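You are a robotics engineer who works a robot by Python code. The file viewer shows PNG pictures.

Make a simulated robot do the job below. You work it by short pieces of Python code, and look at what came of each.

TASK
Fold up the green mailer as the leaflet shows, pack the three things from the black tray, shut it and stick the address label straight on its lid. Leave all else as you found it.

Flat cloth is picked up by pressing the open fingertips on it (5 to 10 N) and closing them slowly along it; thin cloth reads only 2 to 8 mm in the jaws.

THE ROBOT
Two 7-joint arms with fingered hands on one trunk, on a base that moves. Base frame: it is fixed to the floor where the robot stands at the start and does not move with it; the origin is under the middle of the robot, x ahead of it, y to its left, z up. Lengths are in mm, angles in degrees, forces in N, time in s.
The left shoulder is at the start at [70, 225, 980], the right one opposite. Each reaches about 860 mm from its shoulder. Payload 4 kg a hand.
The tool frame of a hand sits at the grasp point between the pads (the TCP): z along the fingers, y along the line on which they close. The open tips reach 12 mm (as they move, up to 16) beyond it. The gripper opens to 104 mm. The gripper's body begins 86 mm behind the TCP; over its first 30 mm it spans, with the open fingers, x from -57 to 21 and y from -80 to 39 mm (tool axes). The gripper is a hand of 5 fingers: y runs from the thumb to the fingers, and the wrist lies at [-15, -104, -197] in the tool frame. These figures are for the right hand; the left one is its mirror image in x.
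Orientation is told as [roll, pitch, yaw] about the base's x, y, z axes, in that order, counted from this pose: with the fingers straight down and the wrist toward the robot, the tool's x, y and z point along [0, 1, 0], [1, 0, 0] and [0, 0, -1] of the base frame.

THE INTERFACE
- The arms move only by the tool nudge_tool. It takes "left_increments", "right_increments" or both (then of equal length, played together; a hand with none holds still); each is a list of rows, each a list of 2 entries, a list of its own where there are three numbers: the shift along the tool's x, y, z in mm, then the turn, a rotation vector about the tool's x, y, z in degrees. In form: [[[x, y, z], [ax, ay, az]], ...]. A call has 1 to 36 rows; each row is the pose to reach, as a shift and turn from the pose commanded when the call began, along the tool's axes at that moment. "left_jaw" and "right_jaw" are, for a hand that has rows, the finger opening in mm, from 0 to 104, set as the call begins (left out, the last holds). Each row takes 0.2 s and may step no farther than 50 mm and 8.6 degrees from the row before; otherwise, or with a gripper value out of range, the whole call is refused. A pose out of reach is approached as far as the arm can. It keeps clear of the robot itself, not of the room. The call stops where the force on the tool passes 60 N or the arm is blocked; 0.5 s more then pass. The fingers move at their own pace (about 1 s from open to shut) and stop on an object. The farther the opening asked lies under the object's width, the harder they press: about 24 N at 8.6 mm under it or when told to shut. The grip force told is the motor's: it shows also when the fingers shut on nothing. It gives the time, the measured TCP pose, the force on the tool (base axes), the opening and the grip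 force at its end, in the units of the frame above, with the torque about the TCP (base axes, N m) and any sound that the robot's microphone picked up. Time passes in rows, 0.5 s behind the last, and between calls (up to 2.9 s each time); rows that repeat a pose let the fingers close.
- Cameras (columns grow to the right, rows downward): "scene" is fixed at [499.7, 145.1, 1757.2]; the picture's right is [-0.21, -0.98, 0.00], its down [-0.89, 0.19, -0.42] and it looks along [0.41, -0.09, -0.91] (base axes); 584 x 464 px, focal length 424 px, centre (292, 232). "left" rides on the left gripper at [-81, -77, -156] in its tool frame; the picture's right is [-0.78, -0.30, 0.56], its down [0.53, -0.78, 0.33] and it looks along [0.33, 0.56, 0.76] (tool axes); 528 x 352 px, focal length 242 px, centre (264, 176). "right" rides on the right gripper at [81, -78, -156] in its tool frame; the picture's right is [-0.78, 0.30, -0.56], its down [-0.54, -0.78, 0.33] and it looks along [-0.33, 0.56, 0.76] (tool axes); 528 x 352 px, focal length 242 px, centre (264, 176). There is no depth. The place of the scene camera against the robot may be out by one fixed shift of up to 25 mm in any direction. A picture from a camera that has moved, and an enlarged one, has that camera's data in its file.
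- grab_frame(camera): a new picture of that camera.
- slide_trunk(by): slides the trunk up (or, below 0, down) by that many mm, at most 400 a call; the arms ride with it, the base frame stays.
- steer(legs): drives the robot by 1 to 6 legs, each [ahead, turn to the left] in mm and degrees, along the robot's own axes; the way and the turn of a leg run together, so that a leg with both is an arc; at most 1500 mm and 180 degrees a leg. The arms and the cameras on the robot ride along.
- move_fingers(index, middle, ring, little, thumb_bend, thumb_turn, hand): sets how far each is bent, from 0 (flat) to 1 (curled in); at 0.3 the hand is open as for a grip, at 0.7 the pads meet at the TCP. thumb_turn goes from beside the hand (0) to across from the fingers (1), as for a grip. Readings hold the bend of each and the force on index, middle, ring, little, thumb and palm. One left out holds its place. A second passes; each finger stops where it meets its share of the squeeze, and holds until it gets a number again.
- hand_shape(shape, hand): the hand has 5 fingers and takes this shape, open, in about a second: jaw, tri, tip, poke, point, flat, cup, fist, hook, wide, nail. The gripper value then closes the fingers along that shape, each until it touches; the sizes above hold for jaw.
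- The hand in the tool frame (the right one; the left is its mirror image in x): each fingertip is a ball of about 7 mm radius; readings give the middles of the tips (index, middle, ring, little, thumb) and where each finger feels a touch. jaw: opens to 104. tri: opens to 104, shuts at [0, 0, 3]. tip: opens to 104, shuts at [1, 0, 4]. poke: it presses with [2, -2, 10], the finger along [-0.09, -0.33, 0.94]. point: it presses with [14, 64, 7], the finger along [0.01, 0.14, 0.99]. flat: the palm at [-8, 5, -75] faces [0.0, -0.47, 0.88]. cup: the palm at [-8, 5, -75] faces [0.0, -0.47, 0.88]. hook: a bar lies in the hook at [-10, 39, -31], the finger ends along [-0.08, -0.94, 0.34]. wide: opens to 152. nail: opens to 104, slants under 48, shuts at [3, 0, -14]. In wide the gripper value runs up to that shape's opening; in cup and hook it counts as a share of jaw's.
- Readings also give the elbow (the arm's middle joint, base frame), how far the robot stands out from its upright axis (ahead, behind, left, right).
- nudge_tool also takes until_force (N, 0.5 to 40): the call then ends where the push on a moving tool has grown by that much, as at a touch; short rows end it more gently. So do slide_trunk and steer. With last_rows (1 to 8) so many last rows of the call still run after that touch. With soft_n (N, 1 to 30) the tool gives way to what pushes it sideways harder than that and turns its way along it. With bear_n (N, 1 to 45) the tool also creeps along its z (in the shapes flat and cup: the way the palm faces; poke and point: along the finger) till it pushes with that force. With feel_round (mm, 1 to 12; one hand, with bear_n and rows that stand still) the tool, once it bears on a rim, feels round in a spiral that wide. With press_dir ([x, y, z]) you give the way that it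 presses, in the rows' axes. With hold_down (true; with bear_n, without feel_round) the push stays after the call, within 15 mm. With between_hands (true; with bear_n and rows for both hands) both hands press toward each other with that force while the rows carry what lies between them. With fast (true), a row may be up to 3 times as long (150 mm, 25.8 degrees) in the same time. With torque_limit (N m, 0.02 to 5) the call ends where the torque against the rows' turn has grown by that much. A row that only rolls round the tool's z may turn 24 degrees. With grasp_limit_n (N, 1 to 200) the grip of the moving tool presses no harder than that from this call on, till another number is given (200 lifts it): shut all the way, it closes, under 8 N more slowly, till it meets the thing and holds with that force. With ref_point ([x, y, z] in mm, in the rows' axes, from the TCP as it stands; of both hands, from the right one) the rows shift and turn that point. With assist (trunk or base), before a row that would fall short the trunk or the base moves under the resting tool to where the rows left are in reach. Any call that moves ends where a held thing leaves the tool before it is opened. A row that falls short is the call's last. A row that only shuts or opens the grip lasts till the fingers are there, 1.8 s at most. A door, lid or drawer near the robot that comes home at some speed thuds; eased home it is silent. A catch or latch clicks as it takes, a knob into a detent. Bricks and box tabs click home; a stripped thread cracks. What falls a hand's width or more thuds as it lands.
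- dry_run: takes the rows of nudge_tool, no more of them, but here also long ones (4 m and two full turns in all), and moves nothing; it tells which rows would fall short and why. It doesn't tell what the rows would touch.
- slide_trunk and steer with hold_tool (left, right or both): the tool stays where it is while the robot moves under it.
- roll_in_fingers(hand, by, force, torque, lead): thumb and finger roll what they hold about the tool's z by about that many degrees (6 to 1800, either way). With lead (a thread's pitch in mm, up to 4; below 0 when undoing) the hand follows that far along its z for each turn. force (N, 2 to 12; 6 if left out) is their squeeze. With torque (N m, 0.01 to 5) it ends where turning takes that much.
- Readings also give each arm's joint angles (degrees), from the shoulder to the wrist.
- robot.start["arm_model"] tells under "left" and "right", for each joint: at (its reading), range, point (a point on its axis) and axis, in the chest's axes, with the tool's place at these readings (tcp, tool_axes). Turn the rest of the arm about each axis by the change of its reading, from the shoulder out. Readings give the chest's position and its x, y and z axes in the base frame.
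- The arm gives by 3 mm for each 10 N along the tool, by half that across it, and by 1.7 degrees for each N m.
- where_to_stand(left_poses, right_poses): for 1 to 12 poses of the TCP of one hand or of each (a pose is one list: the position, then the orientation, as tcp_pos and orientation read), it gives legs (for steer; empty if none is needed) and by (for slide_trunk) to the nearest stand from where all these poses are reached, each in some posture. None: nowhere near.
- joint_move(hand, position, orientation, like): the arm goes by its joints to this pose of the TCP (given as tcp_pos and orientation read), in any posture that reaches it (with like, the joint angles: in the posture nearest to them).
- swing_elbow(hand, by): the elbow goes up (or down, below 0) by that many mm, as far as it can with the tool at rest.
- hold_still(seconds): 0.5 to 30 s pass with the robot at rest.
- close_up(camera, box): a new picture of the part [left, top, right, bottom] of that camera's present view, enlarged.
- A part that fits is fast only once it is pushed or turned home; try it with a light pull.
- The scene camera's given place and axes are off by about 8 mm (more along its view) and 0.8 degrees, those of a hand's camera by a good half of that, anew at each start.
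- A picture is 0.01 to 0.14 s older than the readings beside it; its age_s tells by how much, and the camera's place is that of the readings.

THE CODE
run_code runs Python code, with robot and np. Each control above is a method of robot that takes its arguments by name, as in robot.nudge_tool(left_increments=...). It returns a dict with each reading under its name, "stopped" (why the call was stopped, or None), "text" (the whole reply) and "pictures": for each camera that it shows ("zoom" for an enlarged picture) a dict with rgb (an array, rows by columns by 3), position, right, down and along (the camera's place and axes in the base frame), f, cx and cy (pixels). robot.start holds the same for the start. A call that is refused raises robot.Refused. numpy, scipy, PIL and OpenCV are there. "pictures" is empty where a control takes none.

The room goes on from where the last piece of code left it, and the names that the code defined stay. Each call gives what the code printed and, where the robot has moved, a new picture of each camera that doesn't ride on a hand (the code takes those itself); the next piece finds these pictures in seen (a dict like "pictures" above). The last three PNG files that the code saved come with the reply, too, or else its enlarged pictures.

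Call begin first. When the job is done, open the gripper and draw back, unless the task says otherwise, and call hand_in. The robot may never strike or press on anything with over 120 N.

Request:
begin()

```text
The code runs in /workdir/runs/start0.
time_s: 0.0
left_tcp_pos: [413.0, 220.4, 904.4]
left_orientation: [0.0, 0.0, 0.1]
left_force: [0.1, 0.1, -0.9]
left_ft_torque: [-0.06, 0.0, -0.03]
left_gripper_width: 103.6
left_grasp_force: 0.0
left_shape: jaw
left_bend: [0.3, 0.3, 0.3, 0.3, 0.3, 0.97]
left_finger forces: [0.1, 0.0, 0.0, 0.1, 0.0, 0.1]
left_fingertips: [[-6.1, 58.1, 3.8], [10.9, 58.9, 3.8], [27.8, 60.0, 0.3], [43.8, 56.4, -19.1], [-0.1, -59.2, 2.4]]
left_joint angles: [67.6, 52.7, -32.9, 137.9, 70.0, -115.1, 63.6]
left_elbow: [267.4, 480.8, 913.3]
right_tcp_pos: [542.2, -282.2, 864.9]
right_orientation: [0.0, 0.0, 0.0]
right_force: [-0.3, 0.3, -0.5]
right_ft_torque: [0.0, 0.01, 0.02]
right_gripper_width: 103.7
right_grasp_force: 0.0
right_shape: jaw
right_bend: [0.3, 0.3, 0.3, 0.3, 0.3, 0.97]
right_finger forces: [0.0, 0.0, 0.0, 0.0, 0.1, 0.0]
right_fingertips: [[5.6, 58.3, 2.4], [-11.1, 58.8, 4.1], [-28.3, 58.9, 0.3], [-42.9, 56.3, -19.3], [-0.4, -59.4, 1.7]]
right_joint angles: [51.0, 40.5, -18.2, 113.8, 45.6, -109.1, 30.5]
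right_elbow: [279.1, -434.0, 834.0]
trunk travel left (down, up): [-475.0, 465.0]
robot x, y, heading: [-0.2, 2.6, -0.2]
stands out: [618.0, 270.0, 557.0, 514.0]
chest position: [-2.1, -0.2, 979.5]
chest axes: [[1.0, 0.0, -0.0001], [0.0, 1.0, 0.0], [0.0001, 0.0, 1.0]]
at 0 s; pictures: scene
```

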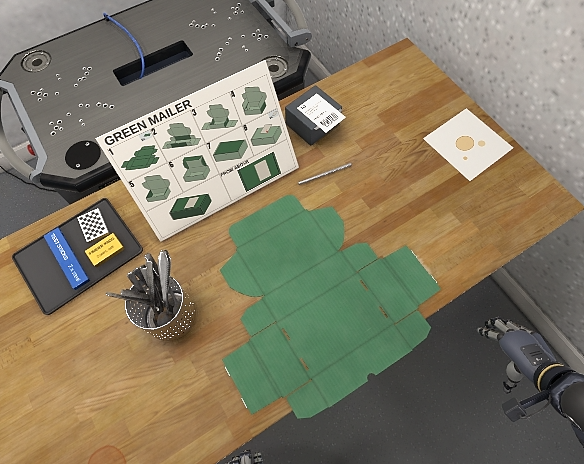

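```python
print(robot.start.keys())
for k,v in robot.start.items():
    if k not in('pictures','text'): print(k,v)
from PIL import Image
import cv2
def save(p,name,scale=1):
    im=Image.fromarray(p['rgb'] if isinstance(p,dict) else p)
    if scale!=1: im=im.resize((int(im.width*scale),int(im.height*scale)),Image.LANCZOS)
    im.save(name)
r=robot.close_up(camera='scene',box=[90,55,310,245]); print(r['text']); print({k:v for k,v in r['pictures']['zoom'].items() if k!='rgb'}, r['pictures']['zoom']['rgb'].shape)
save(r['pictures']['zoom'],'a.png')
r=robot.close_up(camera='scene',box=[200,180,460,430]); save(r['pictures']['zoom'],'b.png')
r=robot.close_up(camera='scene',box=[0,180,220,350]); save(r['pictures']['zoom'],'c.png')
```

```text
dict_keys(['stopped', 'text', 'time_s', 'left_tcp_pos', 'left_orientation', 'left_force', 'left_ft_torque', 'left_gripper_width', 'left_grasp_force', 'left_shape', 'left_bend', 'left_finger forces', 'left_fingertips', 'left_joint angles', 'left_elbow', 'right_tcp_pos', 'right_orientation', 'right_force', 'right_ft_torque', 'right_gripper_width', 'right_grasp_force', 'right_shape', 'right_bend', 'right_finger forces', 'right_fingertips', 'right_joint angles', 'right_elbow', 'trunk travel left (down, up)', 'robot x, y, heading', 'stands out', 'chest position', 'chest axes', 'pictures', 'arm_model'])
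stopped None
time_s 0.0
left_tcp_pos [413.0, 220.4, 904.4]
left_orientation [0.0, 0.0, 0.1]
left_force [0.1, 0.1, -0.9]
left_ft_torque [-0.06, 0.0, -0.03]
left_gripper_width 103.6
left_grasp_force 0.0
left_shape jaw
left_bend [0.3, 0.3, 0.3, 0.3, 0.3, 0.97]
left_finger forces [0.1, 0.0, 0.0, 0.1, 0.0, 0.1]
left_fingertips [[-6.1, 58.1, 3.8], [10.9, 58.9, 3.8], [27.8, 60.0, 0.3], [43.8, 56.4, -19.1], [-0.1, -59.2, 2.4]]
left_joint angles [67.6, 52.7, -32.9, 137.9, 70.0, -115.1, 63.6]
left_elbow [267.4, 480.8, 913.3]
right_tcp_pos [542.2, -282.2, 864.9]
right_orientation [0.0, 0.0, 0.0]
right_force [-0.3, 0.3, -0.5]
right_ft_torque [0.0, 0.01, 0.02]
right_gripper_width 103.7
right_grasp_force 0.0
right_shape jaw
right_bend [0.3, 0.3, 0.3, 0.3, 0.3, 0.97]
right_finger forces [0.0, 0.0, 0.0, 0.0, 0.1, 0.0]
right_fingertips [[5.6, 58.3, 2.4], [-11.1, 58.8, 4.1], [-28.3, 58.9, 0.3], [-42.9, 56.3, -19.3], [-0.4, -59.4, 1.7]]
right_joint angles [51.0, 40.5, -18.2, 113.8, 45.6, -109.1, 30.5]
right_elbow [279.1, -434.0, 834.0]
trunk travel left (down, up) [-475.0, 465.0]
robot x, y, heading [-0.2, 2.6, -0.2]
stands out [618.0, 270.0, 557.0, 514.0]
chest position [-2.1, -0.2, 979.5]
chest axes [[1.0, 0.0, -0.0001], [0.0, 1.0, 0.0], [0.0001, 0.0, 1.0]]
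arm_model {'left': {'at': [67.58, 52.68, -32.9, 137.9, 70.04, -115.13, 63.57], 'range': [[-66.0, 170.0], [-23.0, 147.0], [-147.0, 147.0], [2.0, 144.0], [-164.0, 164.0], [-115.0, 115.0], [-172.0, 172.0]], 'point': [[69.9, 155.0, 0.1], [69.9, 225.0, 0.1], [125.3, 303.7, -22.8], [269.2, 480.9, -64.0], [294.0, 406.2, -0.3], [308.0, 235.3, 122.3], [341.1, 235.3, 78.3]], 'axis': [[0.0, -1.0, 0.0], [0.3812, 0.0, 0.9245], [-0.5604, -0.7953, 0.2311], [0.4102, -0.509, -0.7568], [-0.0666, 0.8109, -0.5814], [-0.7149, -0.4453, -0.5391], [-0.6019, -0.0005, 0.7986]], 'slides': [False, False, False, False, False, False, False], 'tcp': [412.5, 220.4, -75.0], 'tool_axes': [[-0.0004, 1.0, 0.0004], [1.0, 0.0004, 0.0001], [0.0001, 0.0004, -1.0]]}, 'right': {'at': [50.96, 40.54, -18.2, 113.83, 45.56, -109.1, 30.47], 'range': [[-66.0, 170.0], [-23.0, 147.0], [-147.0, 147.0], [2.0, 144.0], [-164.0, 164.0], [-115.0, 115.0], [-172.0, 172.0]], 'point': [[69.9, -155.0, 0.1], [69.9, -225.0, 0.1], [128.3, -289.4, -47.3], [279.8, -434.7, -145.7], [341.6, -397.1, -75.0], [437.1, -296.0, 83.4], [470.2, -296.0, 39.5]], 'axis': [[0.0, -1.0, 0.0], [-0.6298, 0.0, -0.7768], [0.5903, -0.6499, -0.4786], [-0.2829, -0.722, 0.6315], [0.453, 0.4797, 0.7514], [0.4055, -0.8615, 0.3055], [0.602, 0.0002, -0.7985]], 'slides': [False, False, False, False, False, False, False], 'tcp': [541.6, -281.0, -113.8], 'tool_axes': [[-0.0007, 1.0, -0.0003], [1.0, 0.0007, 0.0002], [0.0002, -0.0003, -1.0]]}}
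2.44 times; it has an f, cx and cy of its own
{'position': array([ 499.7,  145.1, 1757.2]), 'right': array([-0.2131, -0.977 ,  0.    ]), 'down': array([-0.8867,  0.1934, -0.42  ]), 'along': array([ 0.4104, -0.0895, -0.9075]), 'f': 1035.7, 'cx': 516.7, 'cy': 432.3, 'age_s': 0.083} (464, 584, 3)
at 0 s; pictures: a.png, b.png, c.png
```

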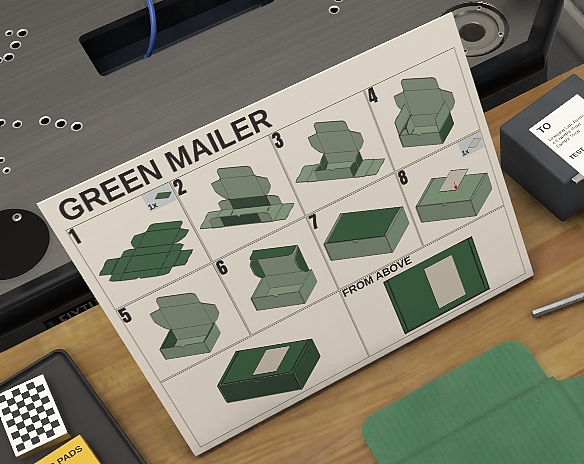

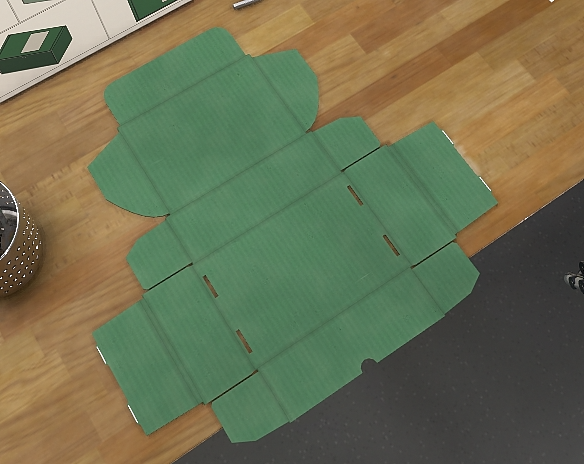

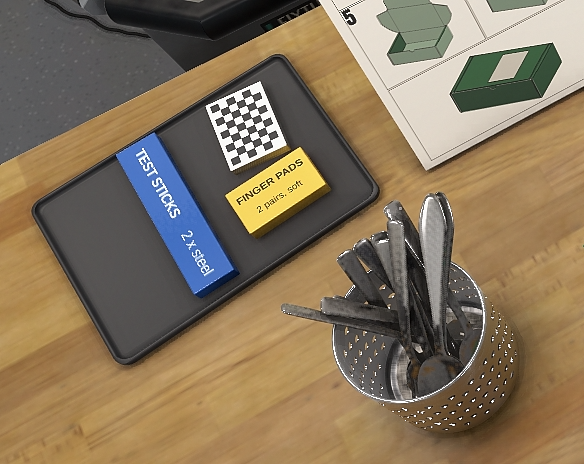

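```python
def zoom(box,name,cam='scene',scale=1):
    r=robot.close_up(camera=cam,box=box); p=r['pictures']['zoom']; save(p,name,scale); return p
zoom([110,105,207,182],'a.png',scale=2)
zoom([190,78,287,155],'b.png',scale=2)
zoom([130,145,227,222],'c.png',scale=2)
```

```text
at 0 s; pictures: a.png, b.png, c.png
```

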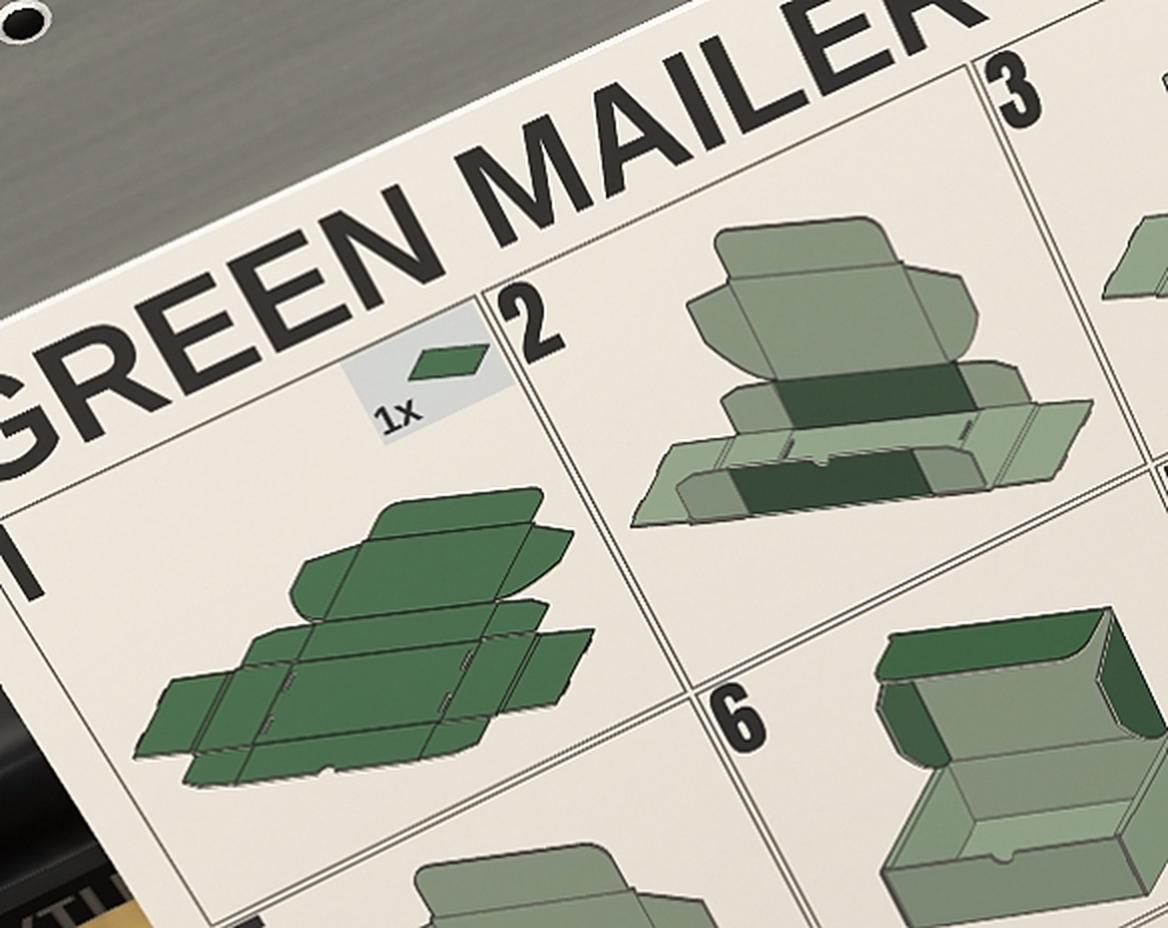

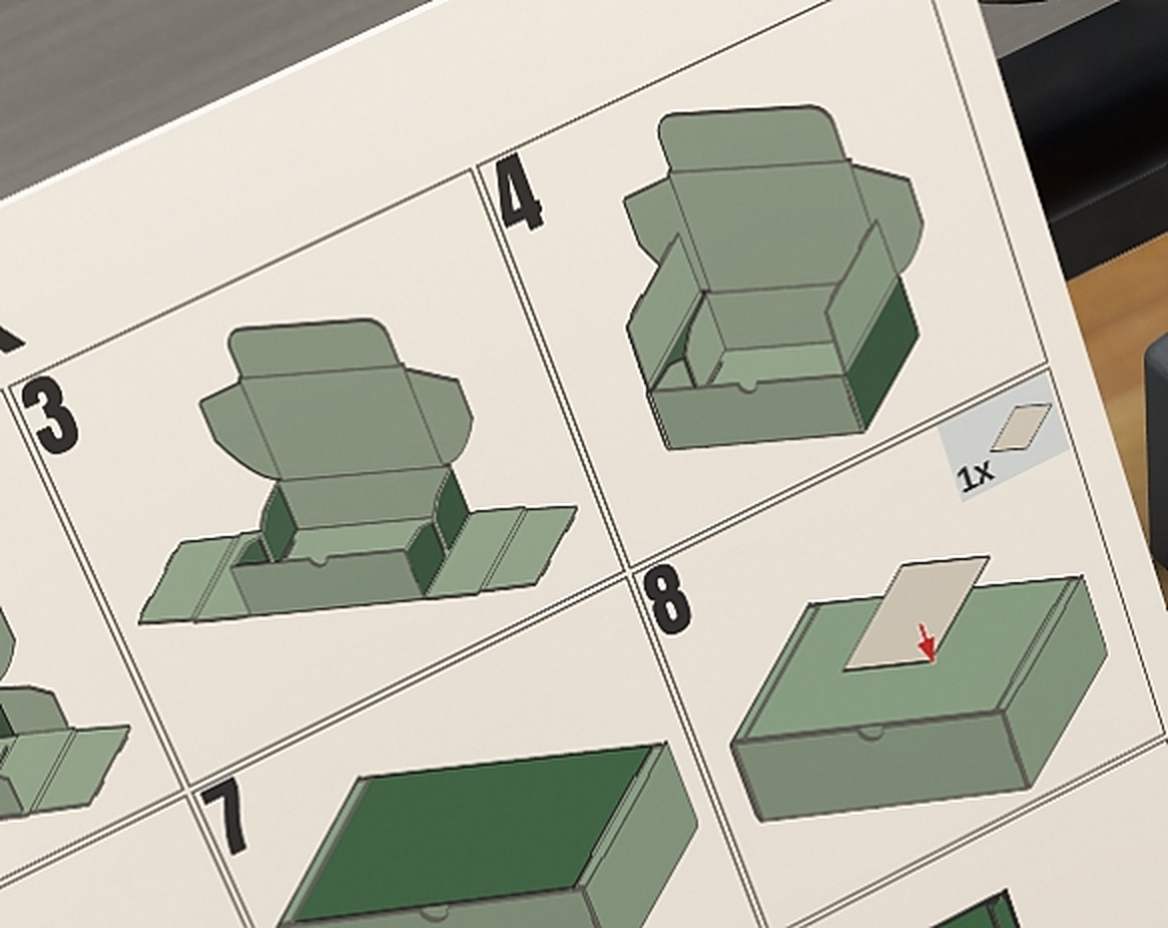

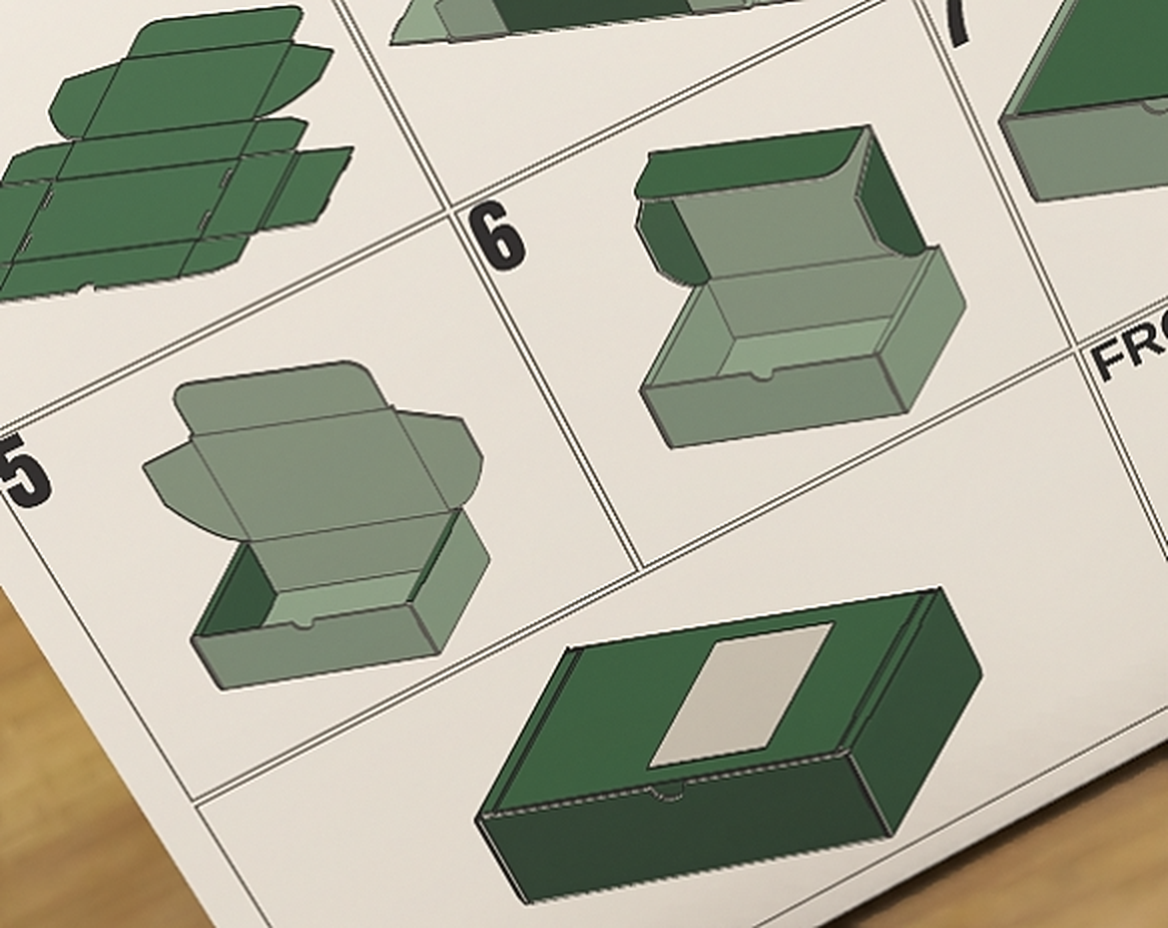

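```python
zoom([200,120,297,197],'a.png',scale=2)
zoom([270,75,367,152],'b.png',scale=2)
L=robot.grab_frame(camera='left')['pictures']['left'];R=robot.grab_frame(camera='right')['pictures']['right']
save(np.vstack([L['rgb'],R['rgb']]),'c.png',1.5)
```

```text
at 0 s; pictures: a.png, b.png, c.png
```

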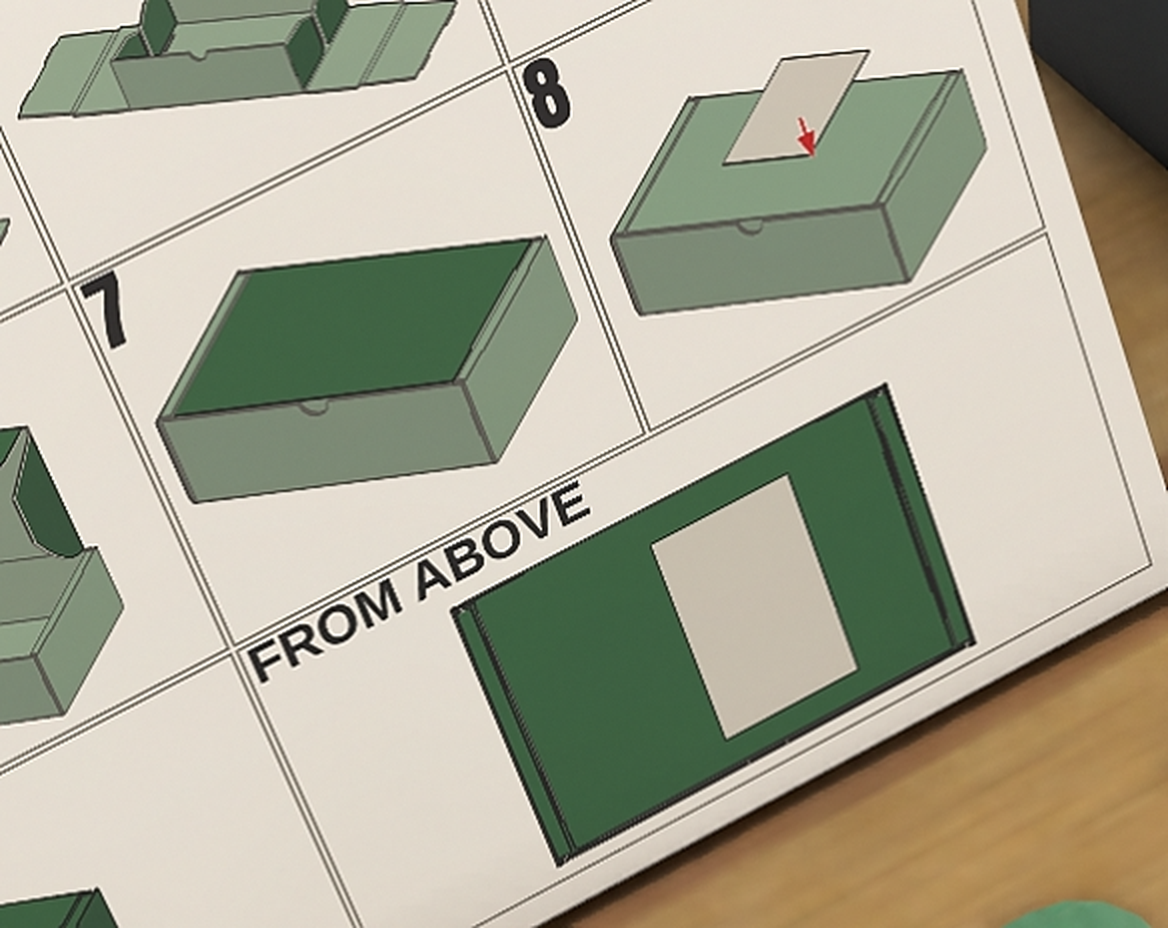

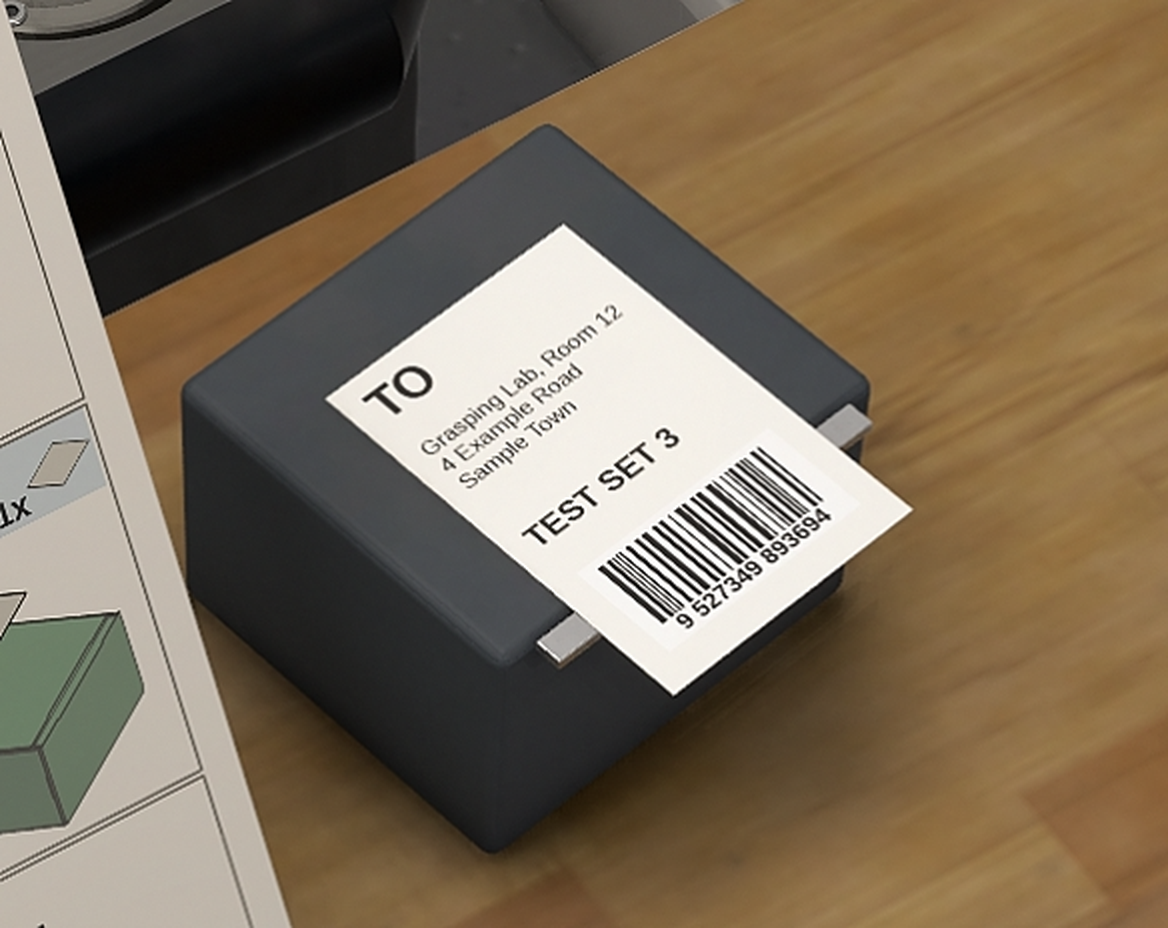

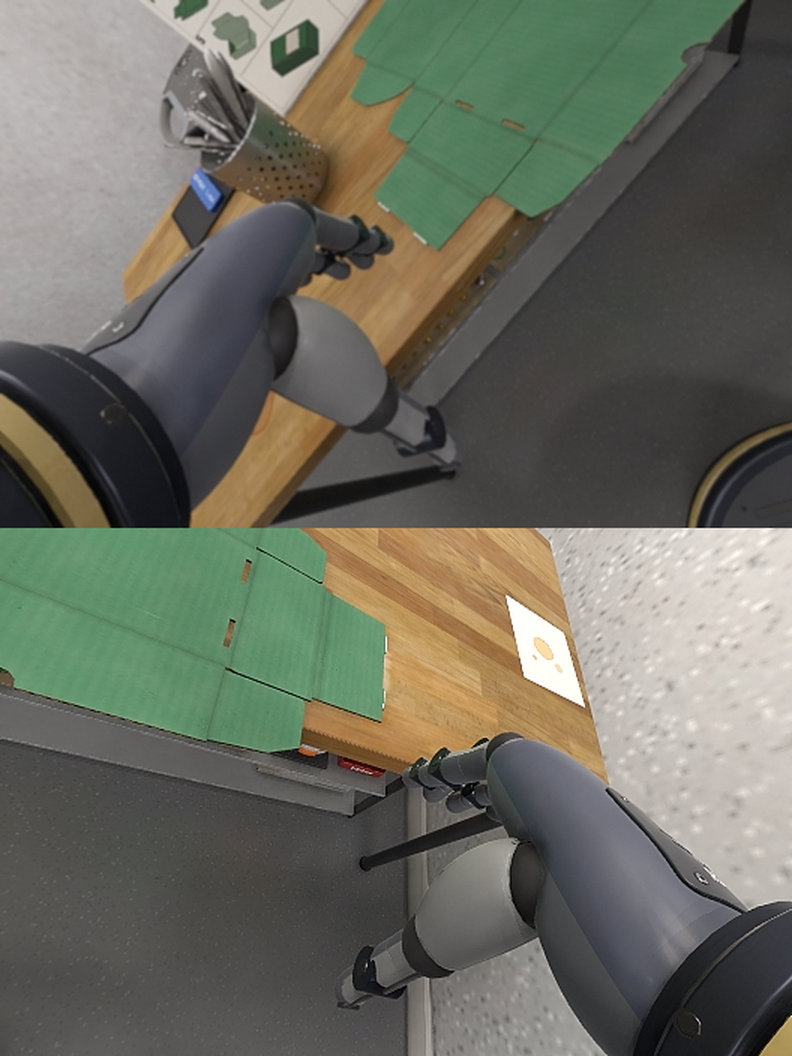

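```python
def ray(p,u,v):
    d=np.array(p['right'])*(u-p['cx'])/p['f']+np.array(p['down'])*(v-p['cy'])/p['f']+np.array(p['along'])
    return np.array(p['position'],float), d/np.linalg.norm(d)
def onz(p,u,v,z):
    o,d=ray(p,u,v); return o+d*(z-o[2])/d[2]
def proj(p,X):
    X=np.asarray(X,float)-np.array(p['position']); z=X@np.array(p['along'])
    return np.stack([p['cx']+p['f']*(X@np.array(p['right']))/z,p['cy']+p['f']*(X@np.array(p['down']))/z],-1)
def tri(obs):
    A=np.zeros((3,3));b=np.zeros(3)
    for p,u,v in obs:
        o,d=ray(p,u,v);M=np.eye(3)-np.outer(d,d);A+=M;b+=M@o
    X=np.linalg.solve(A,b)
    return X,[np.round(proj(p,X)-[u,v],1) for p,u,v in obs]
np.set_printoptions(precision=1,suppress=True,linewidth=160)
S0=robot.grab_frame(camera='scene')['pictures']['scene']; L0=L;R0=R
Z1=zoom([210,185,450,425],'a.png',scale=2)
ZL=zoom([220,0,520,200],'b.png',cam='left',scale=2)
ZR=zoom([0,0,300,200],'c.png',cam='right',scale=2)
print(Z1['rgb'].shape,ZL['rgb'].shape)
for p in (L0,R0): print({k:v for k,v in p.items() if k!='rgb'})
```

```text
(464, 584, 3) (352, 528, 3)
{'position': array([ 334.8,  138.8, 1058.9]), 'right': array([-0.3, -0.8, -0.6]), 'down': array([-0.8,  0.5, -0.3]), 'along': array([ 0.6,  0.3, -0.8]), 'f': 241.9, 'cx': 264.0, 'cy': 176.0, 'age_s': 0.049}
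{'position': array([ 463.9, -199.7, 1021.6]), 'right': array([ 0.3, -0.8,  0.6]), 'down': array([-0.8, -0.5, -0.3]), 'along': array([ 0.6, -0.3, -0.8]), 'f': 241.9, 'cx': 264.0, 'cy': 176.0, 'age_s': 0.042}
at 0 s; pictures: a.png, b.png, c.png
```

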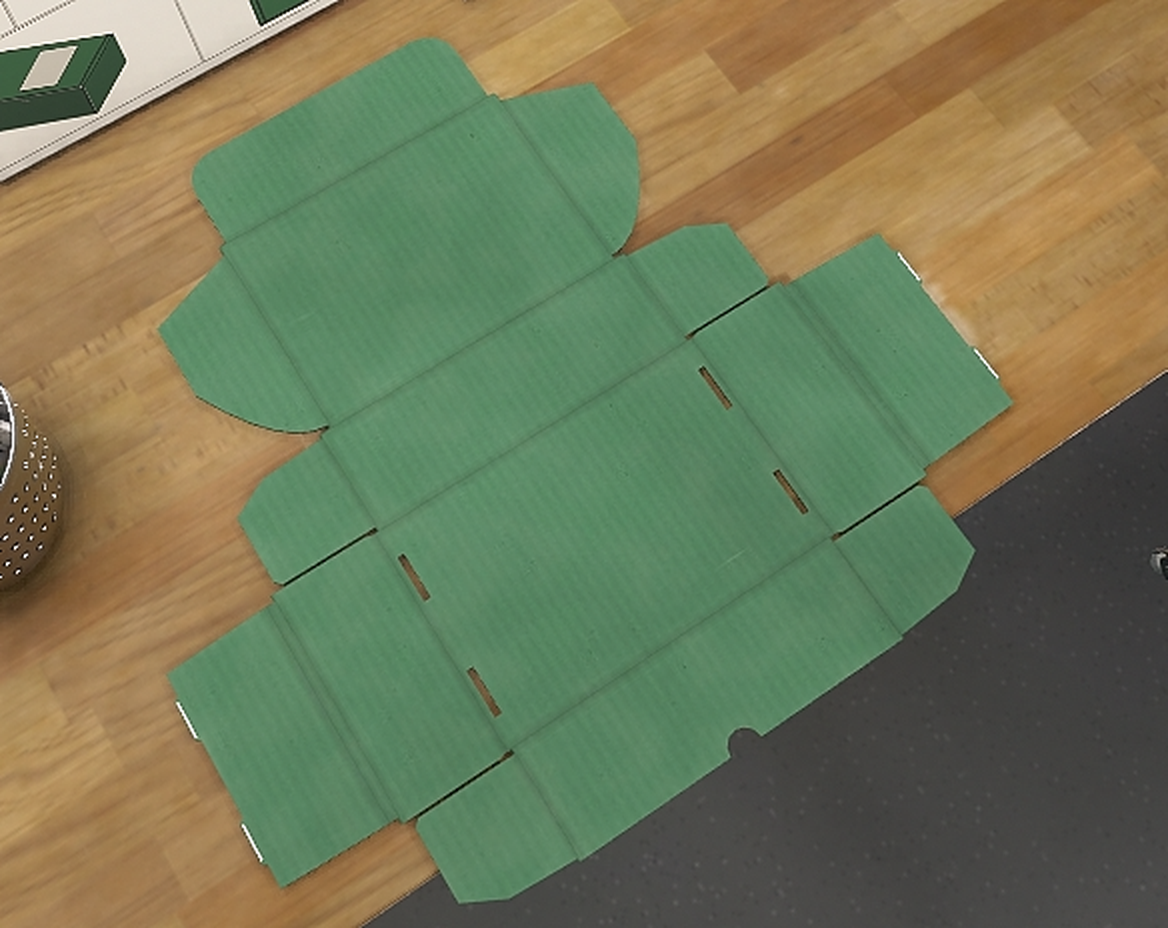

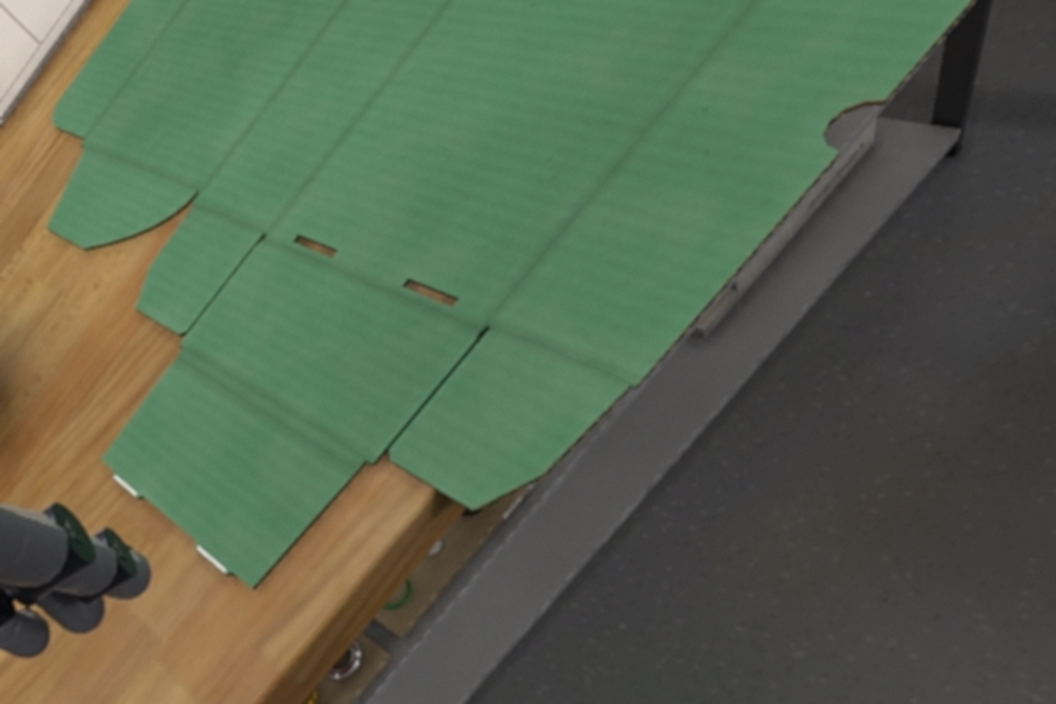

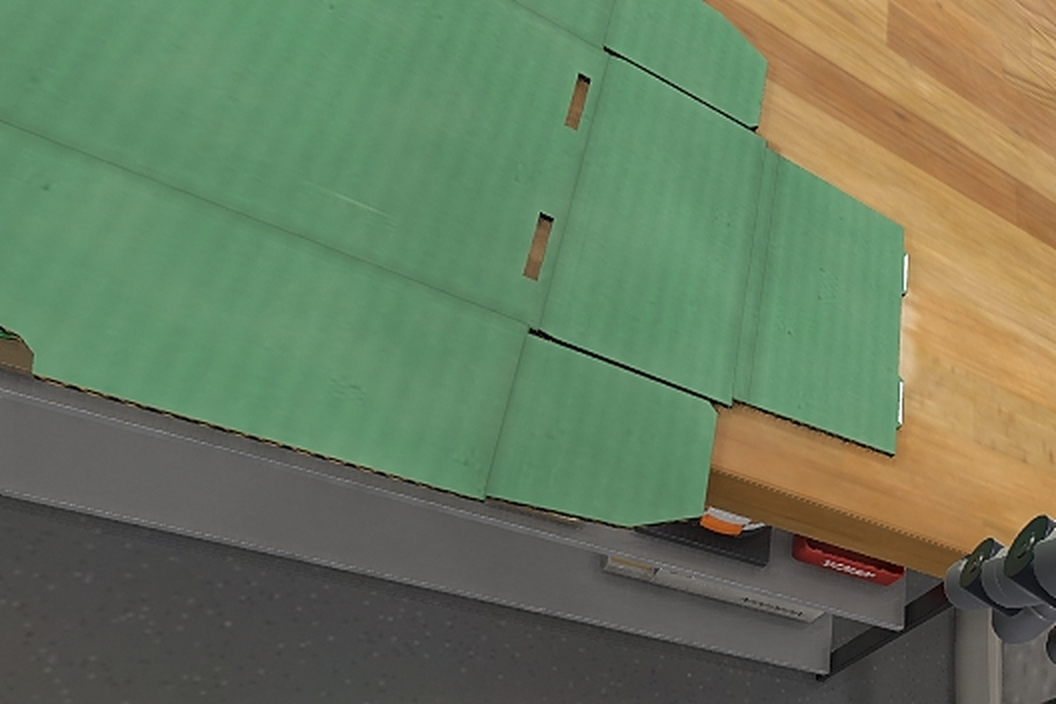

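```python
np.set_printoptions(precision=2,suppress=True,linewidth=160)
h=lambda p,u,v:(p,u/2,v/2)
pts={'slotLF':[h(Z1,484,692),h(ZL,431,292)],'slotLB':[h(Z1,414,577),h(ZL,315,245)],
'LFcorner':[h(Z1,283,886),h(ZL,254,587)],'LBcorner':[h(Z1,169,672),h(ZL,104,460)],
'slotRF':[h(Z1,791,491),h(ZR,538,246)],'slotRB':[h(Z1,716,387),h(ZR,578,101)],
'RFc':[h(Z1,1012,401),h(ZR,895,454)],'RBc':[h(Z1,879,235),h(ZR,904,228)],
'notchR':[h(Z1,763,735),h(ZR,33,374),h(ZL,886,100)]}
for k,o in pts.items(): print(k,*tri(o))
print(tri(pts['notchR'][1:]))
```

```text
slotLF [624.84  90.63 746.66] [array([-1.1,  0.1]), array([ 1.3, -0.9])]
slotLB [699.97 117.28 745.77] [array([-1.2,  0.2]), array([ 1.2, -1. ])]
LFcorner [545.72 224.56 746.89] [array([-0.2,  0.1]), array([ 0.2, -0.2])]
LBcorner [676.49 271.64 742.08] [array([-0.6,  0.3]), array([ 0.5, -0.6])]
slotRF [ 699.16 -122.01  753.86] [array([-0.8,  1. ]), array([ 2.4, -0.1])]
slotRB [773.57 -95.34 753.9 ] [array([-0.9,  1.1]), array([2.4, 0.1])]
RFc [ 725.66 -276.52  752.17] [array([-1.4,  0.7]), array([2.1, 0.4])]
RBc [ 851.66 -229.79  755.01] [array([-1.4,  0.8]), array([2. , 0.4])]
notchR [566.65 -61.53 747.57] [array([-3.1,  0.1]), array([2.4, 1. ]), array([ 5.2, -3.3])]
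(array([567.69, -59.39, 745.71]), [array([ 0.4, -0.9]), array([0.5, 0.4])])
at 0 s; pictures: none, as the robot has not moved
```

```python
from PIL import ImageDraw
def ortho(p,org,ang,ur,vr,z,res=1.0,grid=50,name=None):
    # u: ahead axis (angle ang from x), v: left axis. image up = +u, image left = +v
    a=np.radians(ang);eu=np.array([np.cos(a),np.sin(a),0]);ev=np.array([-np.sin(a),np.cos(a),0])
    us=np.arange(ur[1],ur[0],-res);vs=np.arange(vr[1],vr[0],-res)
    X=np.array([org[0],org[1],z])+us[:,None,None]*eu+vs[None,:,None]*ev
    uv=proj(p,X).astype(np.float32)
    im=cv2.remap(p['rgb'],uv[...,0]-0.5,uv[...,1]-0.5,cv2.INTER_CUBIC)
    I=Image.fromarray(im);d=ImageDraw.Draw(I,'RGBA')
    if grid:
        for u in np.arange(np.ceil(ur[0]/grid)*grid,ur[1],grid):
            y=(ur[1]-u)/res;d.line([(0,y),(I.width,y)],fill=(255,255,0,70));d.text((2,y),str(int(u)),fill=(255,255,255,255))
        for v in np.arange(np.ceil(vr[0]/grid)*grid,vr[1],grid):
            x=(vr[1]-v)/res;d.line([(x,0),(x,I.height)],fill=(255,255,0,70));d.text((x+2,2),str(int(v)),fill=(255,255,255,255))
    if name:I.save(name)
    return np.array(I)
ortho(S0,(0,0),0,(300,1500),(-800,800),749,res=1.4,grid=100,name='a.png')
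c=[onz(Z1,u/2,v/2,749) for u,v in [(484,692),(414,577),(791,491),(716,387)]]
print(c); C=np.mean(c,0); d=(c[0]+c[1]-c[2]-c[3]); ang=np.degrees(np.arctan2(-d[0],d[1])); print(C,ang)
ortho(Z1,C,ang,(-170,360),(-290,290),749,res=0.5,grid=20,name='b.png');
```

```text
[array([624.4 ,  89.43, 749.  ]), array([699.29, 115.93, 749.  ]), array([ 701.2, -124.6,  749. ]), array([776.08, -98.04, 749.  ])]
[700.24  -4.32 749.  ] 19.74131581165228
at 0 s; pictures: a.png, b.png
```

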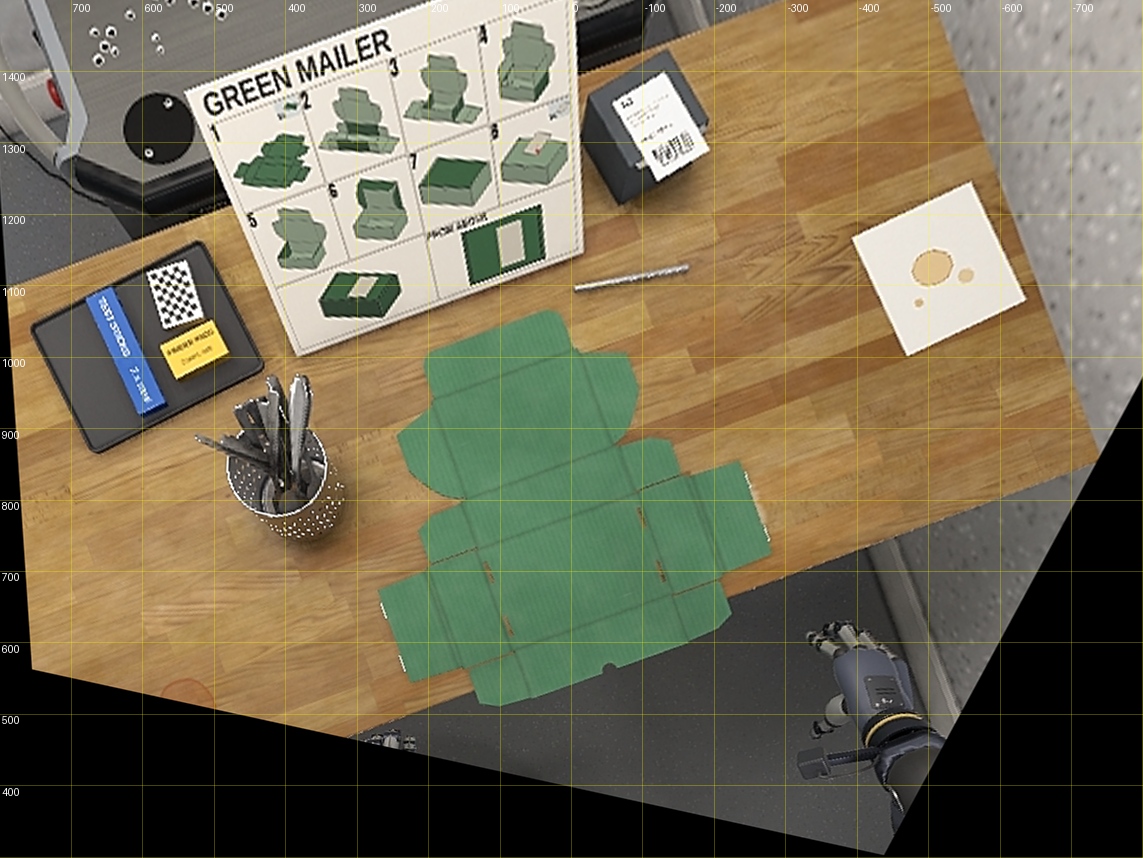

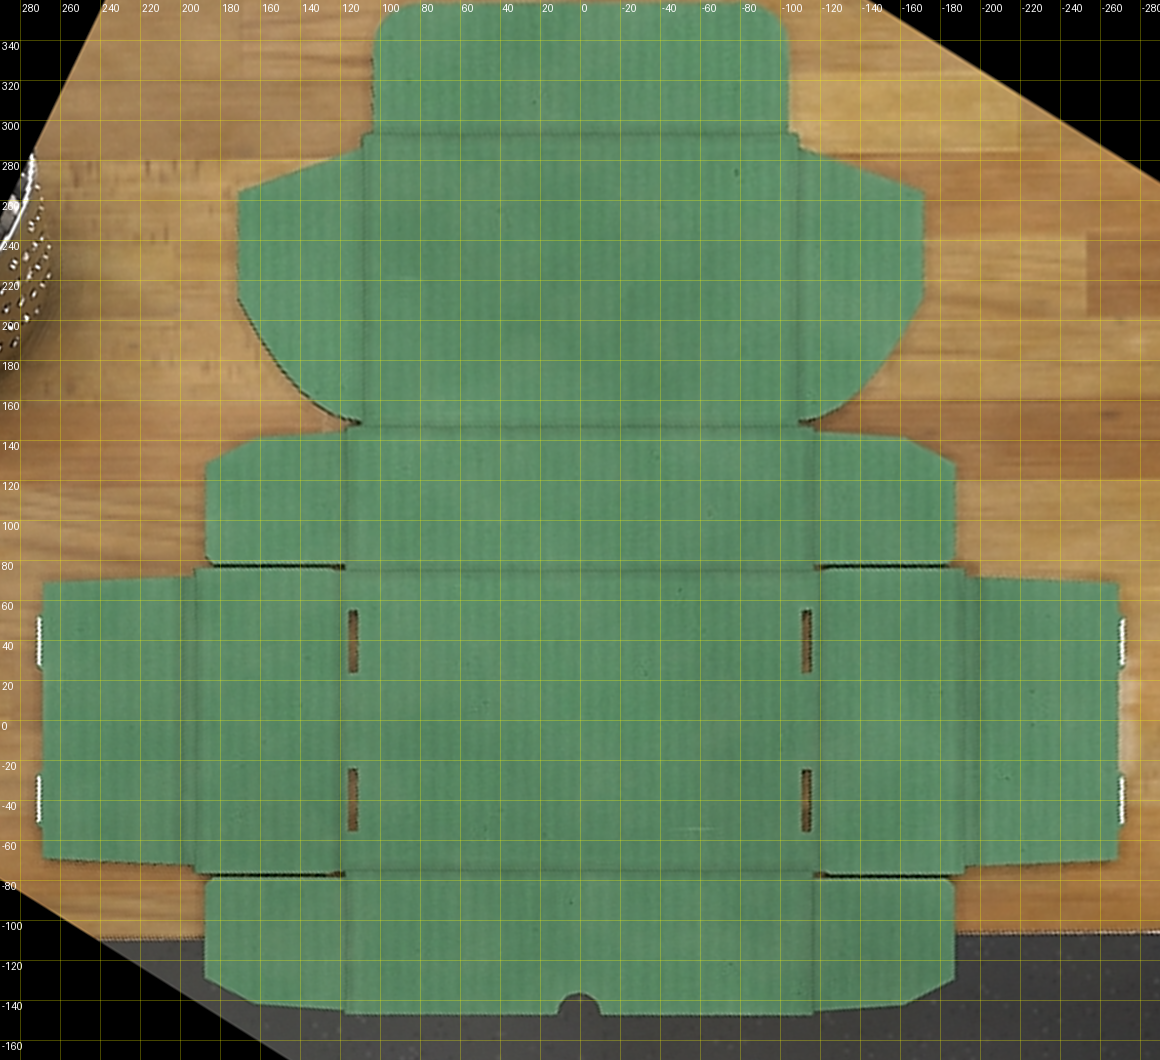

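```python
import time
from scipy.spatial.transform import Rotation as Rot, Slerp
RZ=np.array([[0,1,0],[1,0,0],[0,0,-1.]]).T
def o2R(o): return Rot.from_euler('xyz',o,degrees=True).as_matrix()@RZ
def R2o(R): return Rot.from_matrix(R@RZ.T).as_euler('xyz',degrees=True)
ST=dict(robot.start)
def upd(r):
    for k,v in r.items():
        if k!='pictures': ST[k]=v
    return r
def pose(h): return np.array(ST[h+'_tcp_pos'],float),o2R(ST[h+'_orientation'])
CMD={h:pose(h) for h in('left','right')}
def sync(*hs):
    for h in (hs or ('left','right')): CMD[h]=pose(h)
def interp(a,b,n):
    rv=Rot.from_matrix(a[1].T@b[1]).as_rotvec()
    return [(a[0]+(b[0]-a[0])*i/n, a[1]@Rot.from_rotvec(rv*i/n).as_matrix()) for i in range(1,n+1)]
def nsteps(a,b,mm,dg):
    return max(1,int(np.ceil(max(np.linalg.norm(b[0]-a[0])/mm,np.degrees(Rot.from_matrix(a[1].T@b[1]).magnitude())/dg)-1e-9)))
def rows(c,ps): return [[list(map(float,c[1].T@(p-c[0]))),list(map(float,Rot.from_matrix(c[1].T@R).as_rotvec(degrees=True)))] for p,R in ps]
r=upd(robot.slide_trunk(by=220)); print(r['text']); sync()
p,R=CMD['right']; tgt=(np.array([430,-220,p[2]+30]),R)
r=upd(robot.nudge_tool(right_increments=rows(CMD['right'],interp(CMD['right'],tgt,5)))); print(r['text']); print(r.keys(), r['pictures'].keys())
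```

```text
time_s: 3.2
left_tcp_pos: [412.0, 221.1, 1124.7]
left_orientation: [0.0, 0.1, 0.1]
left_force: [-0.8, 0.0, -0.6]
left_ft_torque: [-0.04, 0.0, -0.01]
left_gripper_width: 103.6
left_grasp_force: 0.0
left_shape: jaw
left_bend: [0.3, 0.3, 0.3, 0.3, 0.3, 0.97]
left_finger forces: [0.0, 0.1, 0.1, 0.0, 0.0, 0.1]
left_fingertips: [[-6.1, 58.1, 3.8], [10.9, 58.9, 3.8], [27.8, 60.0, 0.3], [43.8, 56.4, -19.1], [-0.1, -59.2, 2.4]]
left_joint angles: [68.0, 52.5, -32.7, 137.7, 70.4, -115.5, 63.6]
left_elbow: [269.0, 480.8, 1134.9]
right_tcp_pos: [543.1, -280.3, 1084.9]
right_orientation: [0.0, 0.0, 0.0]
right_force: [0.4, 1.0, 0.6]
right_ft_torque: [0.0, 0.03, 0.01]
right_gripper_width: 103.7
right_grasp_force: 0.1
right_shape: jaw
right_bend: [0.3, 0.3, 0.3, 0.3, 0.3, 0.97]
right_finger forces: [0.0, 0.0, 0.1, 0.1, 0.0, 0.0]
right_fingertips: [[5.6, 58.3, 2.4], [-11.1, 58.8, 4.1], [-28.3, 58.9, 0.3], [-42.9, 56.3, -19.3], [-0.4, -59.4, 1.7]]
right_joint angles: [51.4, 40.4, -18.3, 113.7, 45.7, -109.4, 30.5]
right_elbow: [281.9, -432.5, 1055.5]
trunk travel left (down, up): [-695.0, 245.0]
robot x, y, heading: [-0.2, 2.6, -0.2]
stands out: [619.0, 270.0, 556.0, 514.0]
chest position: [-0.1, 1.2, 1197.8]
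chest axes: [[1.0, 0.0, -0.0006], [0.0, 1.0, 0.0001], [0.0006, -0.0001, 1.0]]
time_s: 4.7
left_tcp_pos: [412.0, 220.1, 1124.6]
left_orientation: [0.0, 0.0, 0.1]
left_force: [0.0, -0.1, 0.3]
left_ft_torque: [0.0, 0.0, -0.01]
left_gripper_width: 103.6
left_grasp_force: 0.1
left_shape: jaw
left_bend: [0.3, 0.3, 0.3, 0.3, 0.3, 0.97]
left_finger forces: [0.0, 0.1, 0.0, 0.1, 0.1, 0.0]
left_fingertips: [[-6.1, 58.1, 3.8], [10.9, 58.9, 3.8], [27.8, 60.0, 0.3], [43.8, 56.4, -19.1], [-0.1, -59.2, 2.4]]
left_joint angles: [67.7, 52.6, -32.8, 137.8, 70.2, -115.3, 63.6]
left_elbow: [270.9, 481.9, 1137.0]
right_tcp_pos: [430.1, -222.1, 1112.5]
right_orientation: [-0.1, -0.1, 0.0]
right_force: [1.2, -0.3, 0.0]
right_ft_torque: [0.0, 0.01, 0.01]
right_gripper_width: 103.5
right_grasp_force: 0.0
right_shape: jaw
right_bend: [0.3, 0.3, 0.3, 0.3, 0.3, 0.97]
right_finger forces: [0.0, 0.1, 0.0, 0.0, 0.0, 0.0]
right_fingertips: [[5.6, 58.3, 2.4], [-11.1, 58.8, 4.1], [-28.3, 58.9, 0.3], [-42.9, 56.3, -19.3], [-0.4, -59.4, 1.7]]
right_joint angles: [69.3, 55.8, -39.3, 135.7, 68.0, -108.7, 62.5]
right_elbow: [258.9, -491.9, 1144.0]
right joints allow a turn about the tool's z of: [130.0, -230.0]
trunk travel left (down, up): [-695.0, 245.0]
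robot x, y, heading: [-0.2, 2.6, -0.2]
stands out: [506.0, 270.0, 557.0, 566.0]
chest position: [-0.5, 0.7, 1199.0]
chest axes: [[1.0, 0.0, -0.0001], [0.0, 1.0, -0.0001], [0.0001, 0.0001, 1.0]]
dict_keys(['stopped', 'text', 'time_s', 'left_tcp_pos', 'left_orientation', 'left_force', 'left_ft_torque', 'left_gripper_width', 'left_grasp_force', 'left_shape', 'left_bend', 'left_finger forces', 'left_fingertips', 'left_joint angles', 'left_elbow', 'right_tcp_pos', 'right_orientation', 'right_force', 'right_ft_torque', 'right_gripper_width', 'right_grasp_force', 'right_shape', 'right_bend', 'right_finger forces', 'right_fingertips', 'right_joint angles', 'right_elbow', "right joints allow a turn about the tool's z of", 'trunk travel left (down, up)', 'robot x, y, heading', 'stands out', 'chest position', 'chest axes', 'pictures']) dict_keys([])
at 5 s; pictures: scene
```

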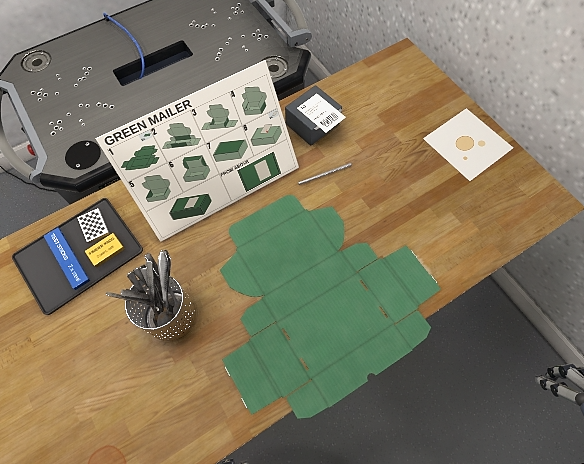

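```python
def grab(c): return robot.grab_frame(camera=c)['pictures'][c]
def hands(name='h.png',scale=1.5):
    global PL,PR
    PL=grab('left');PR=grab('right'); save(np.vstack([PL['rgb'],PR['rgb']]),name,scale)
hands()
```

```text
at 5 s; pictures: h.png
```

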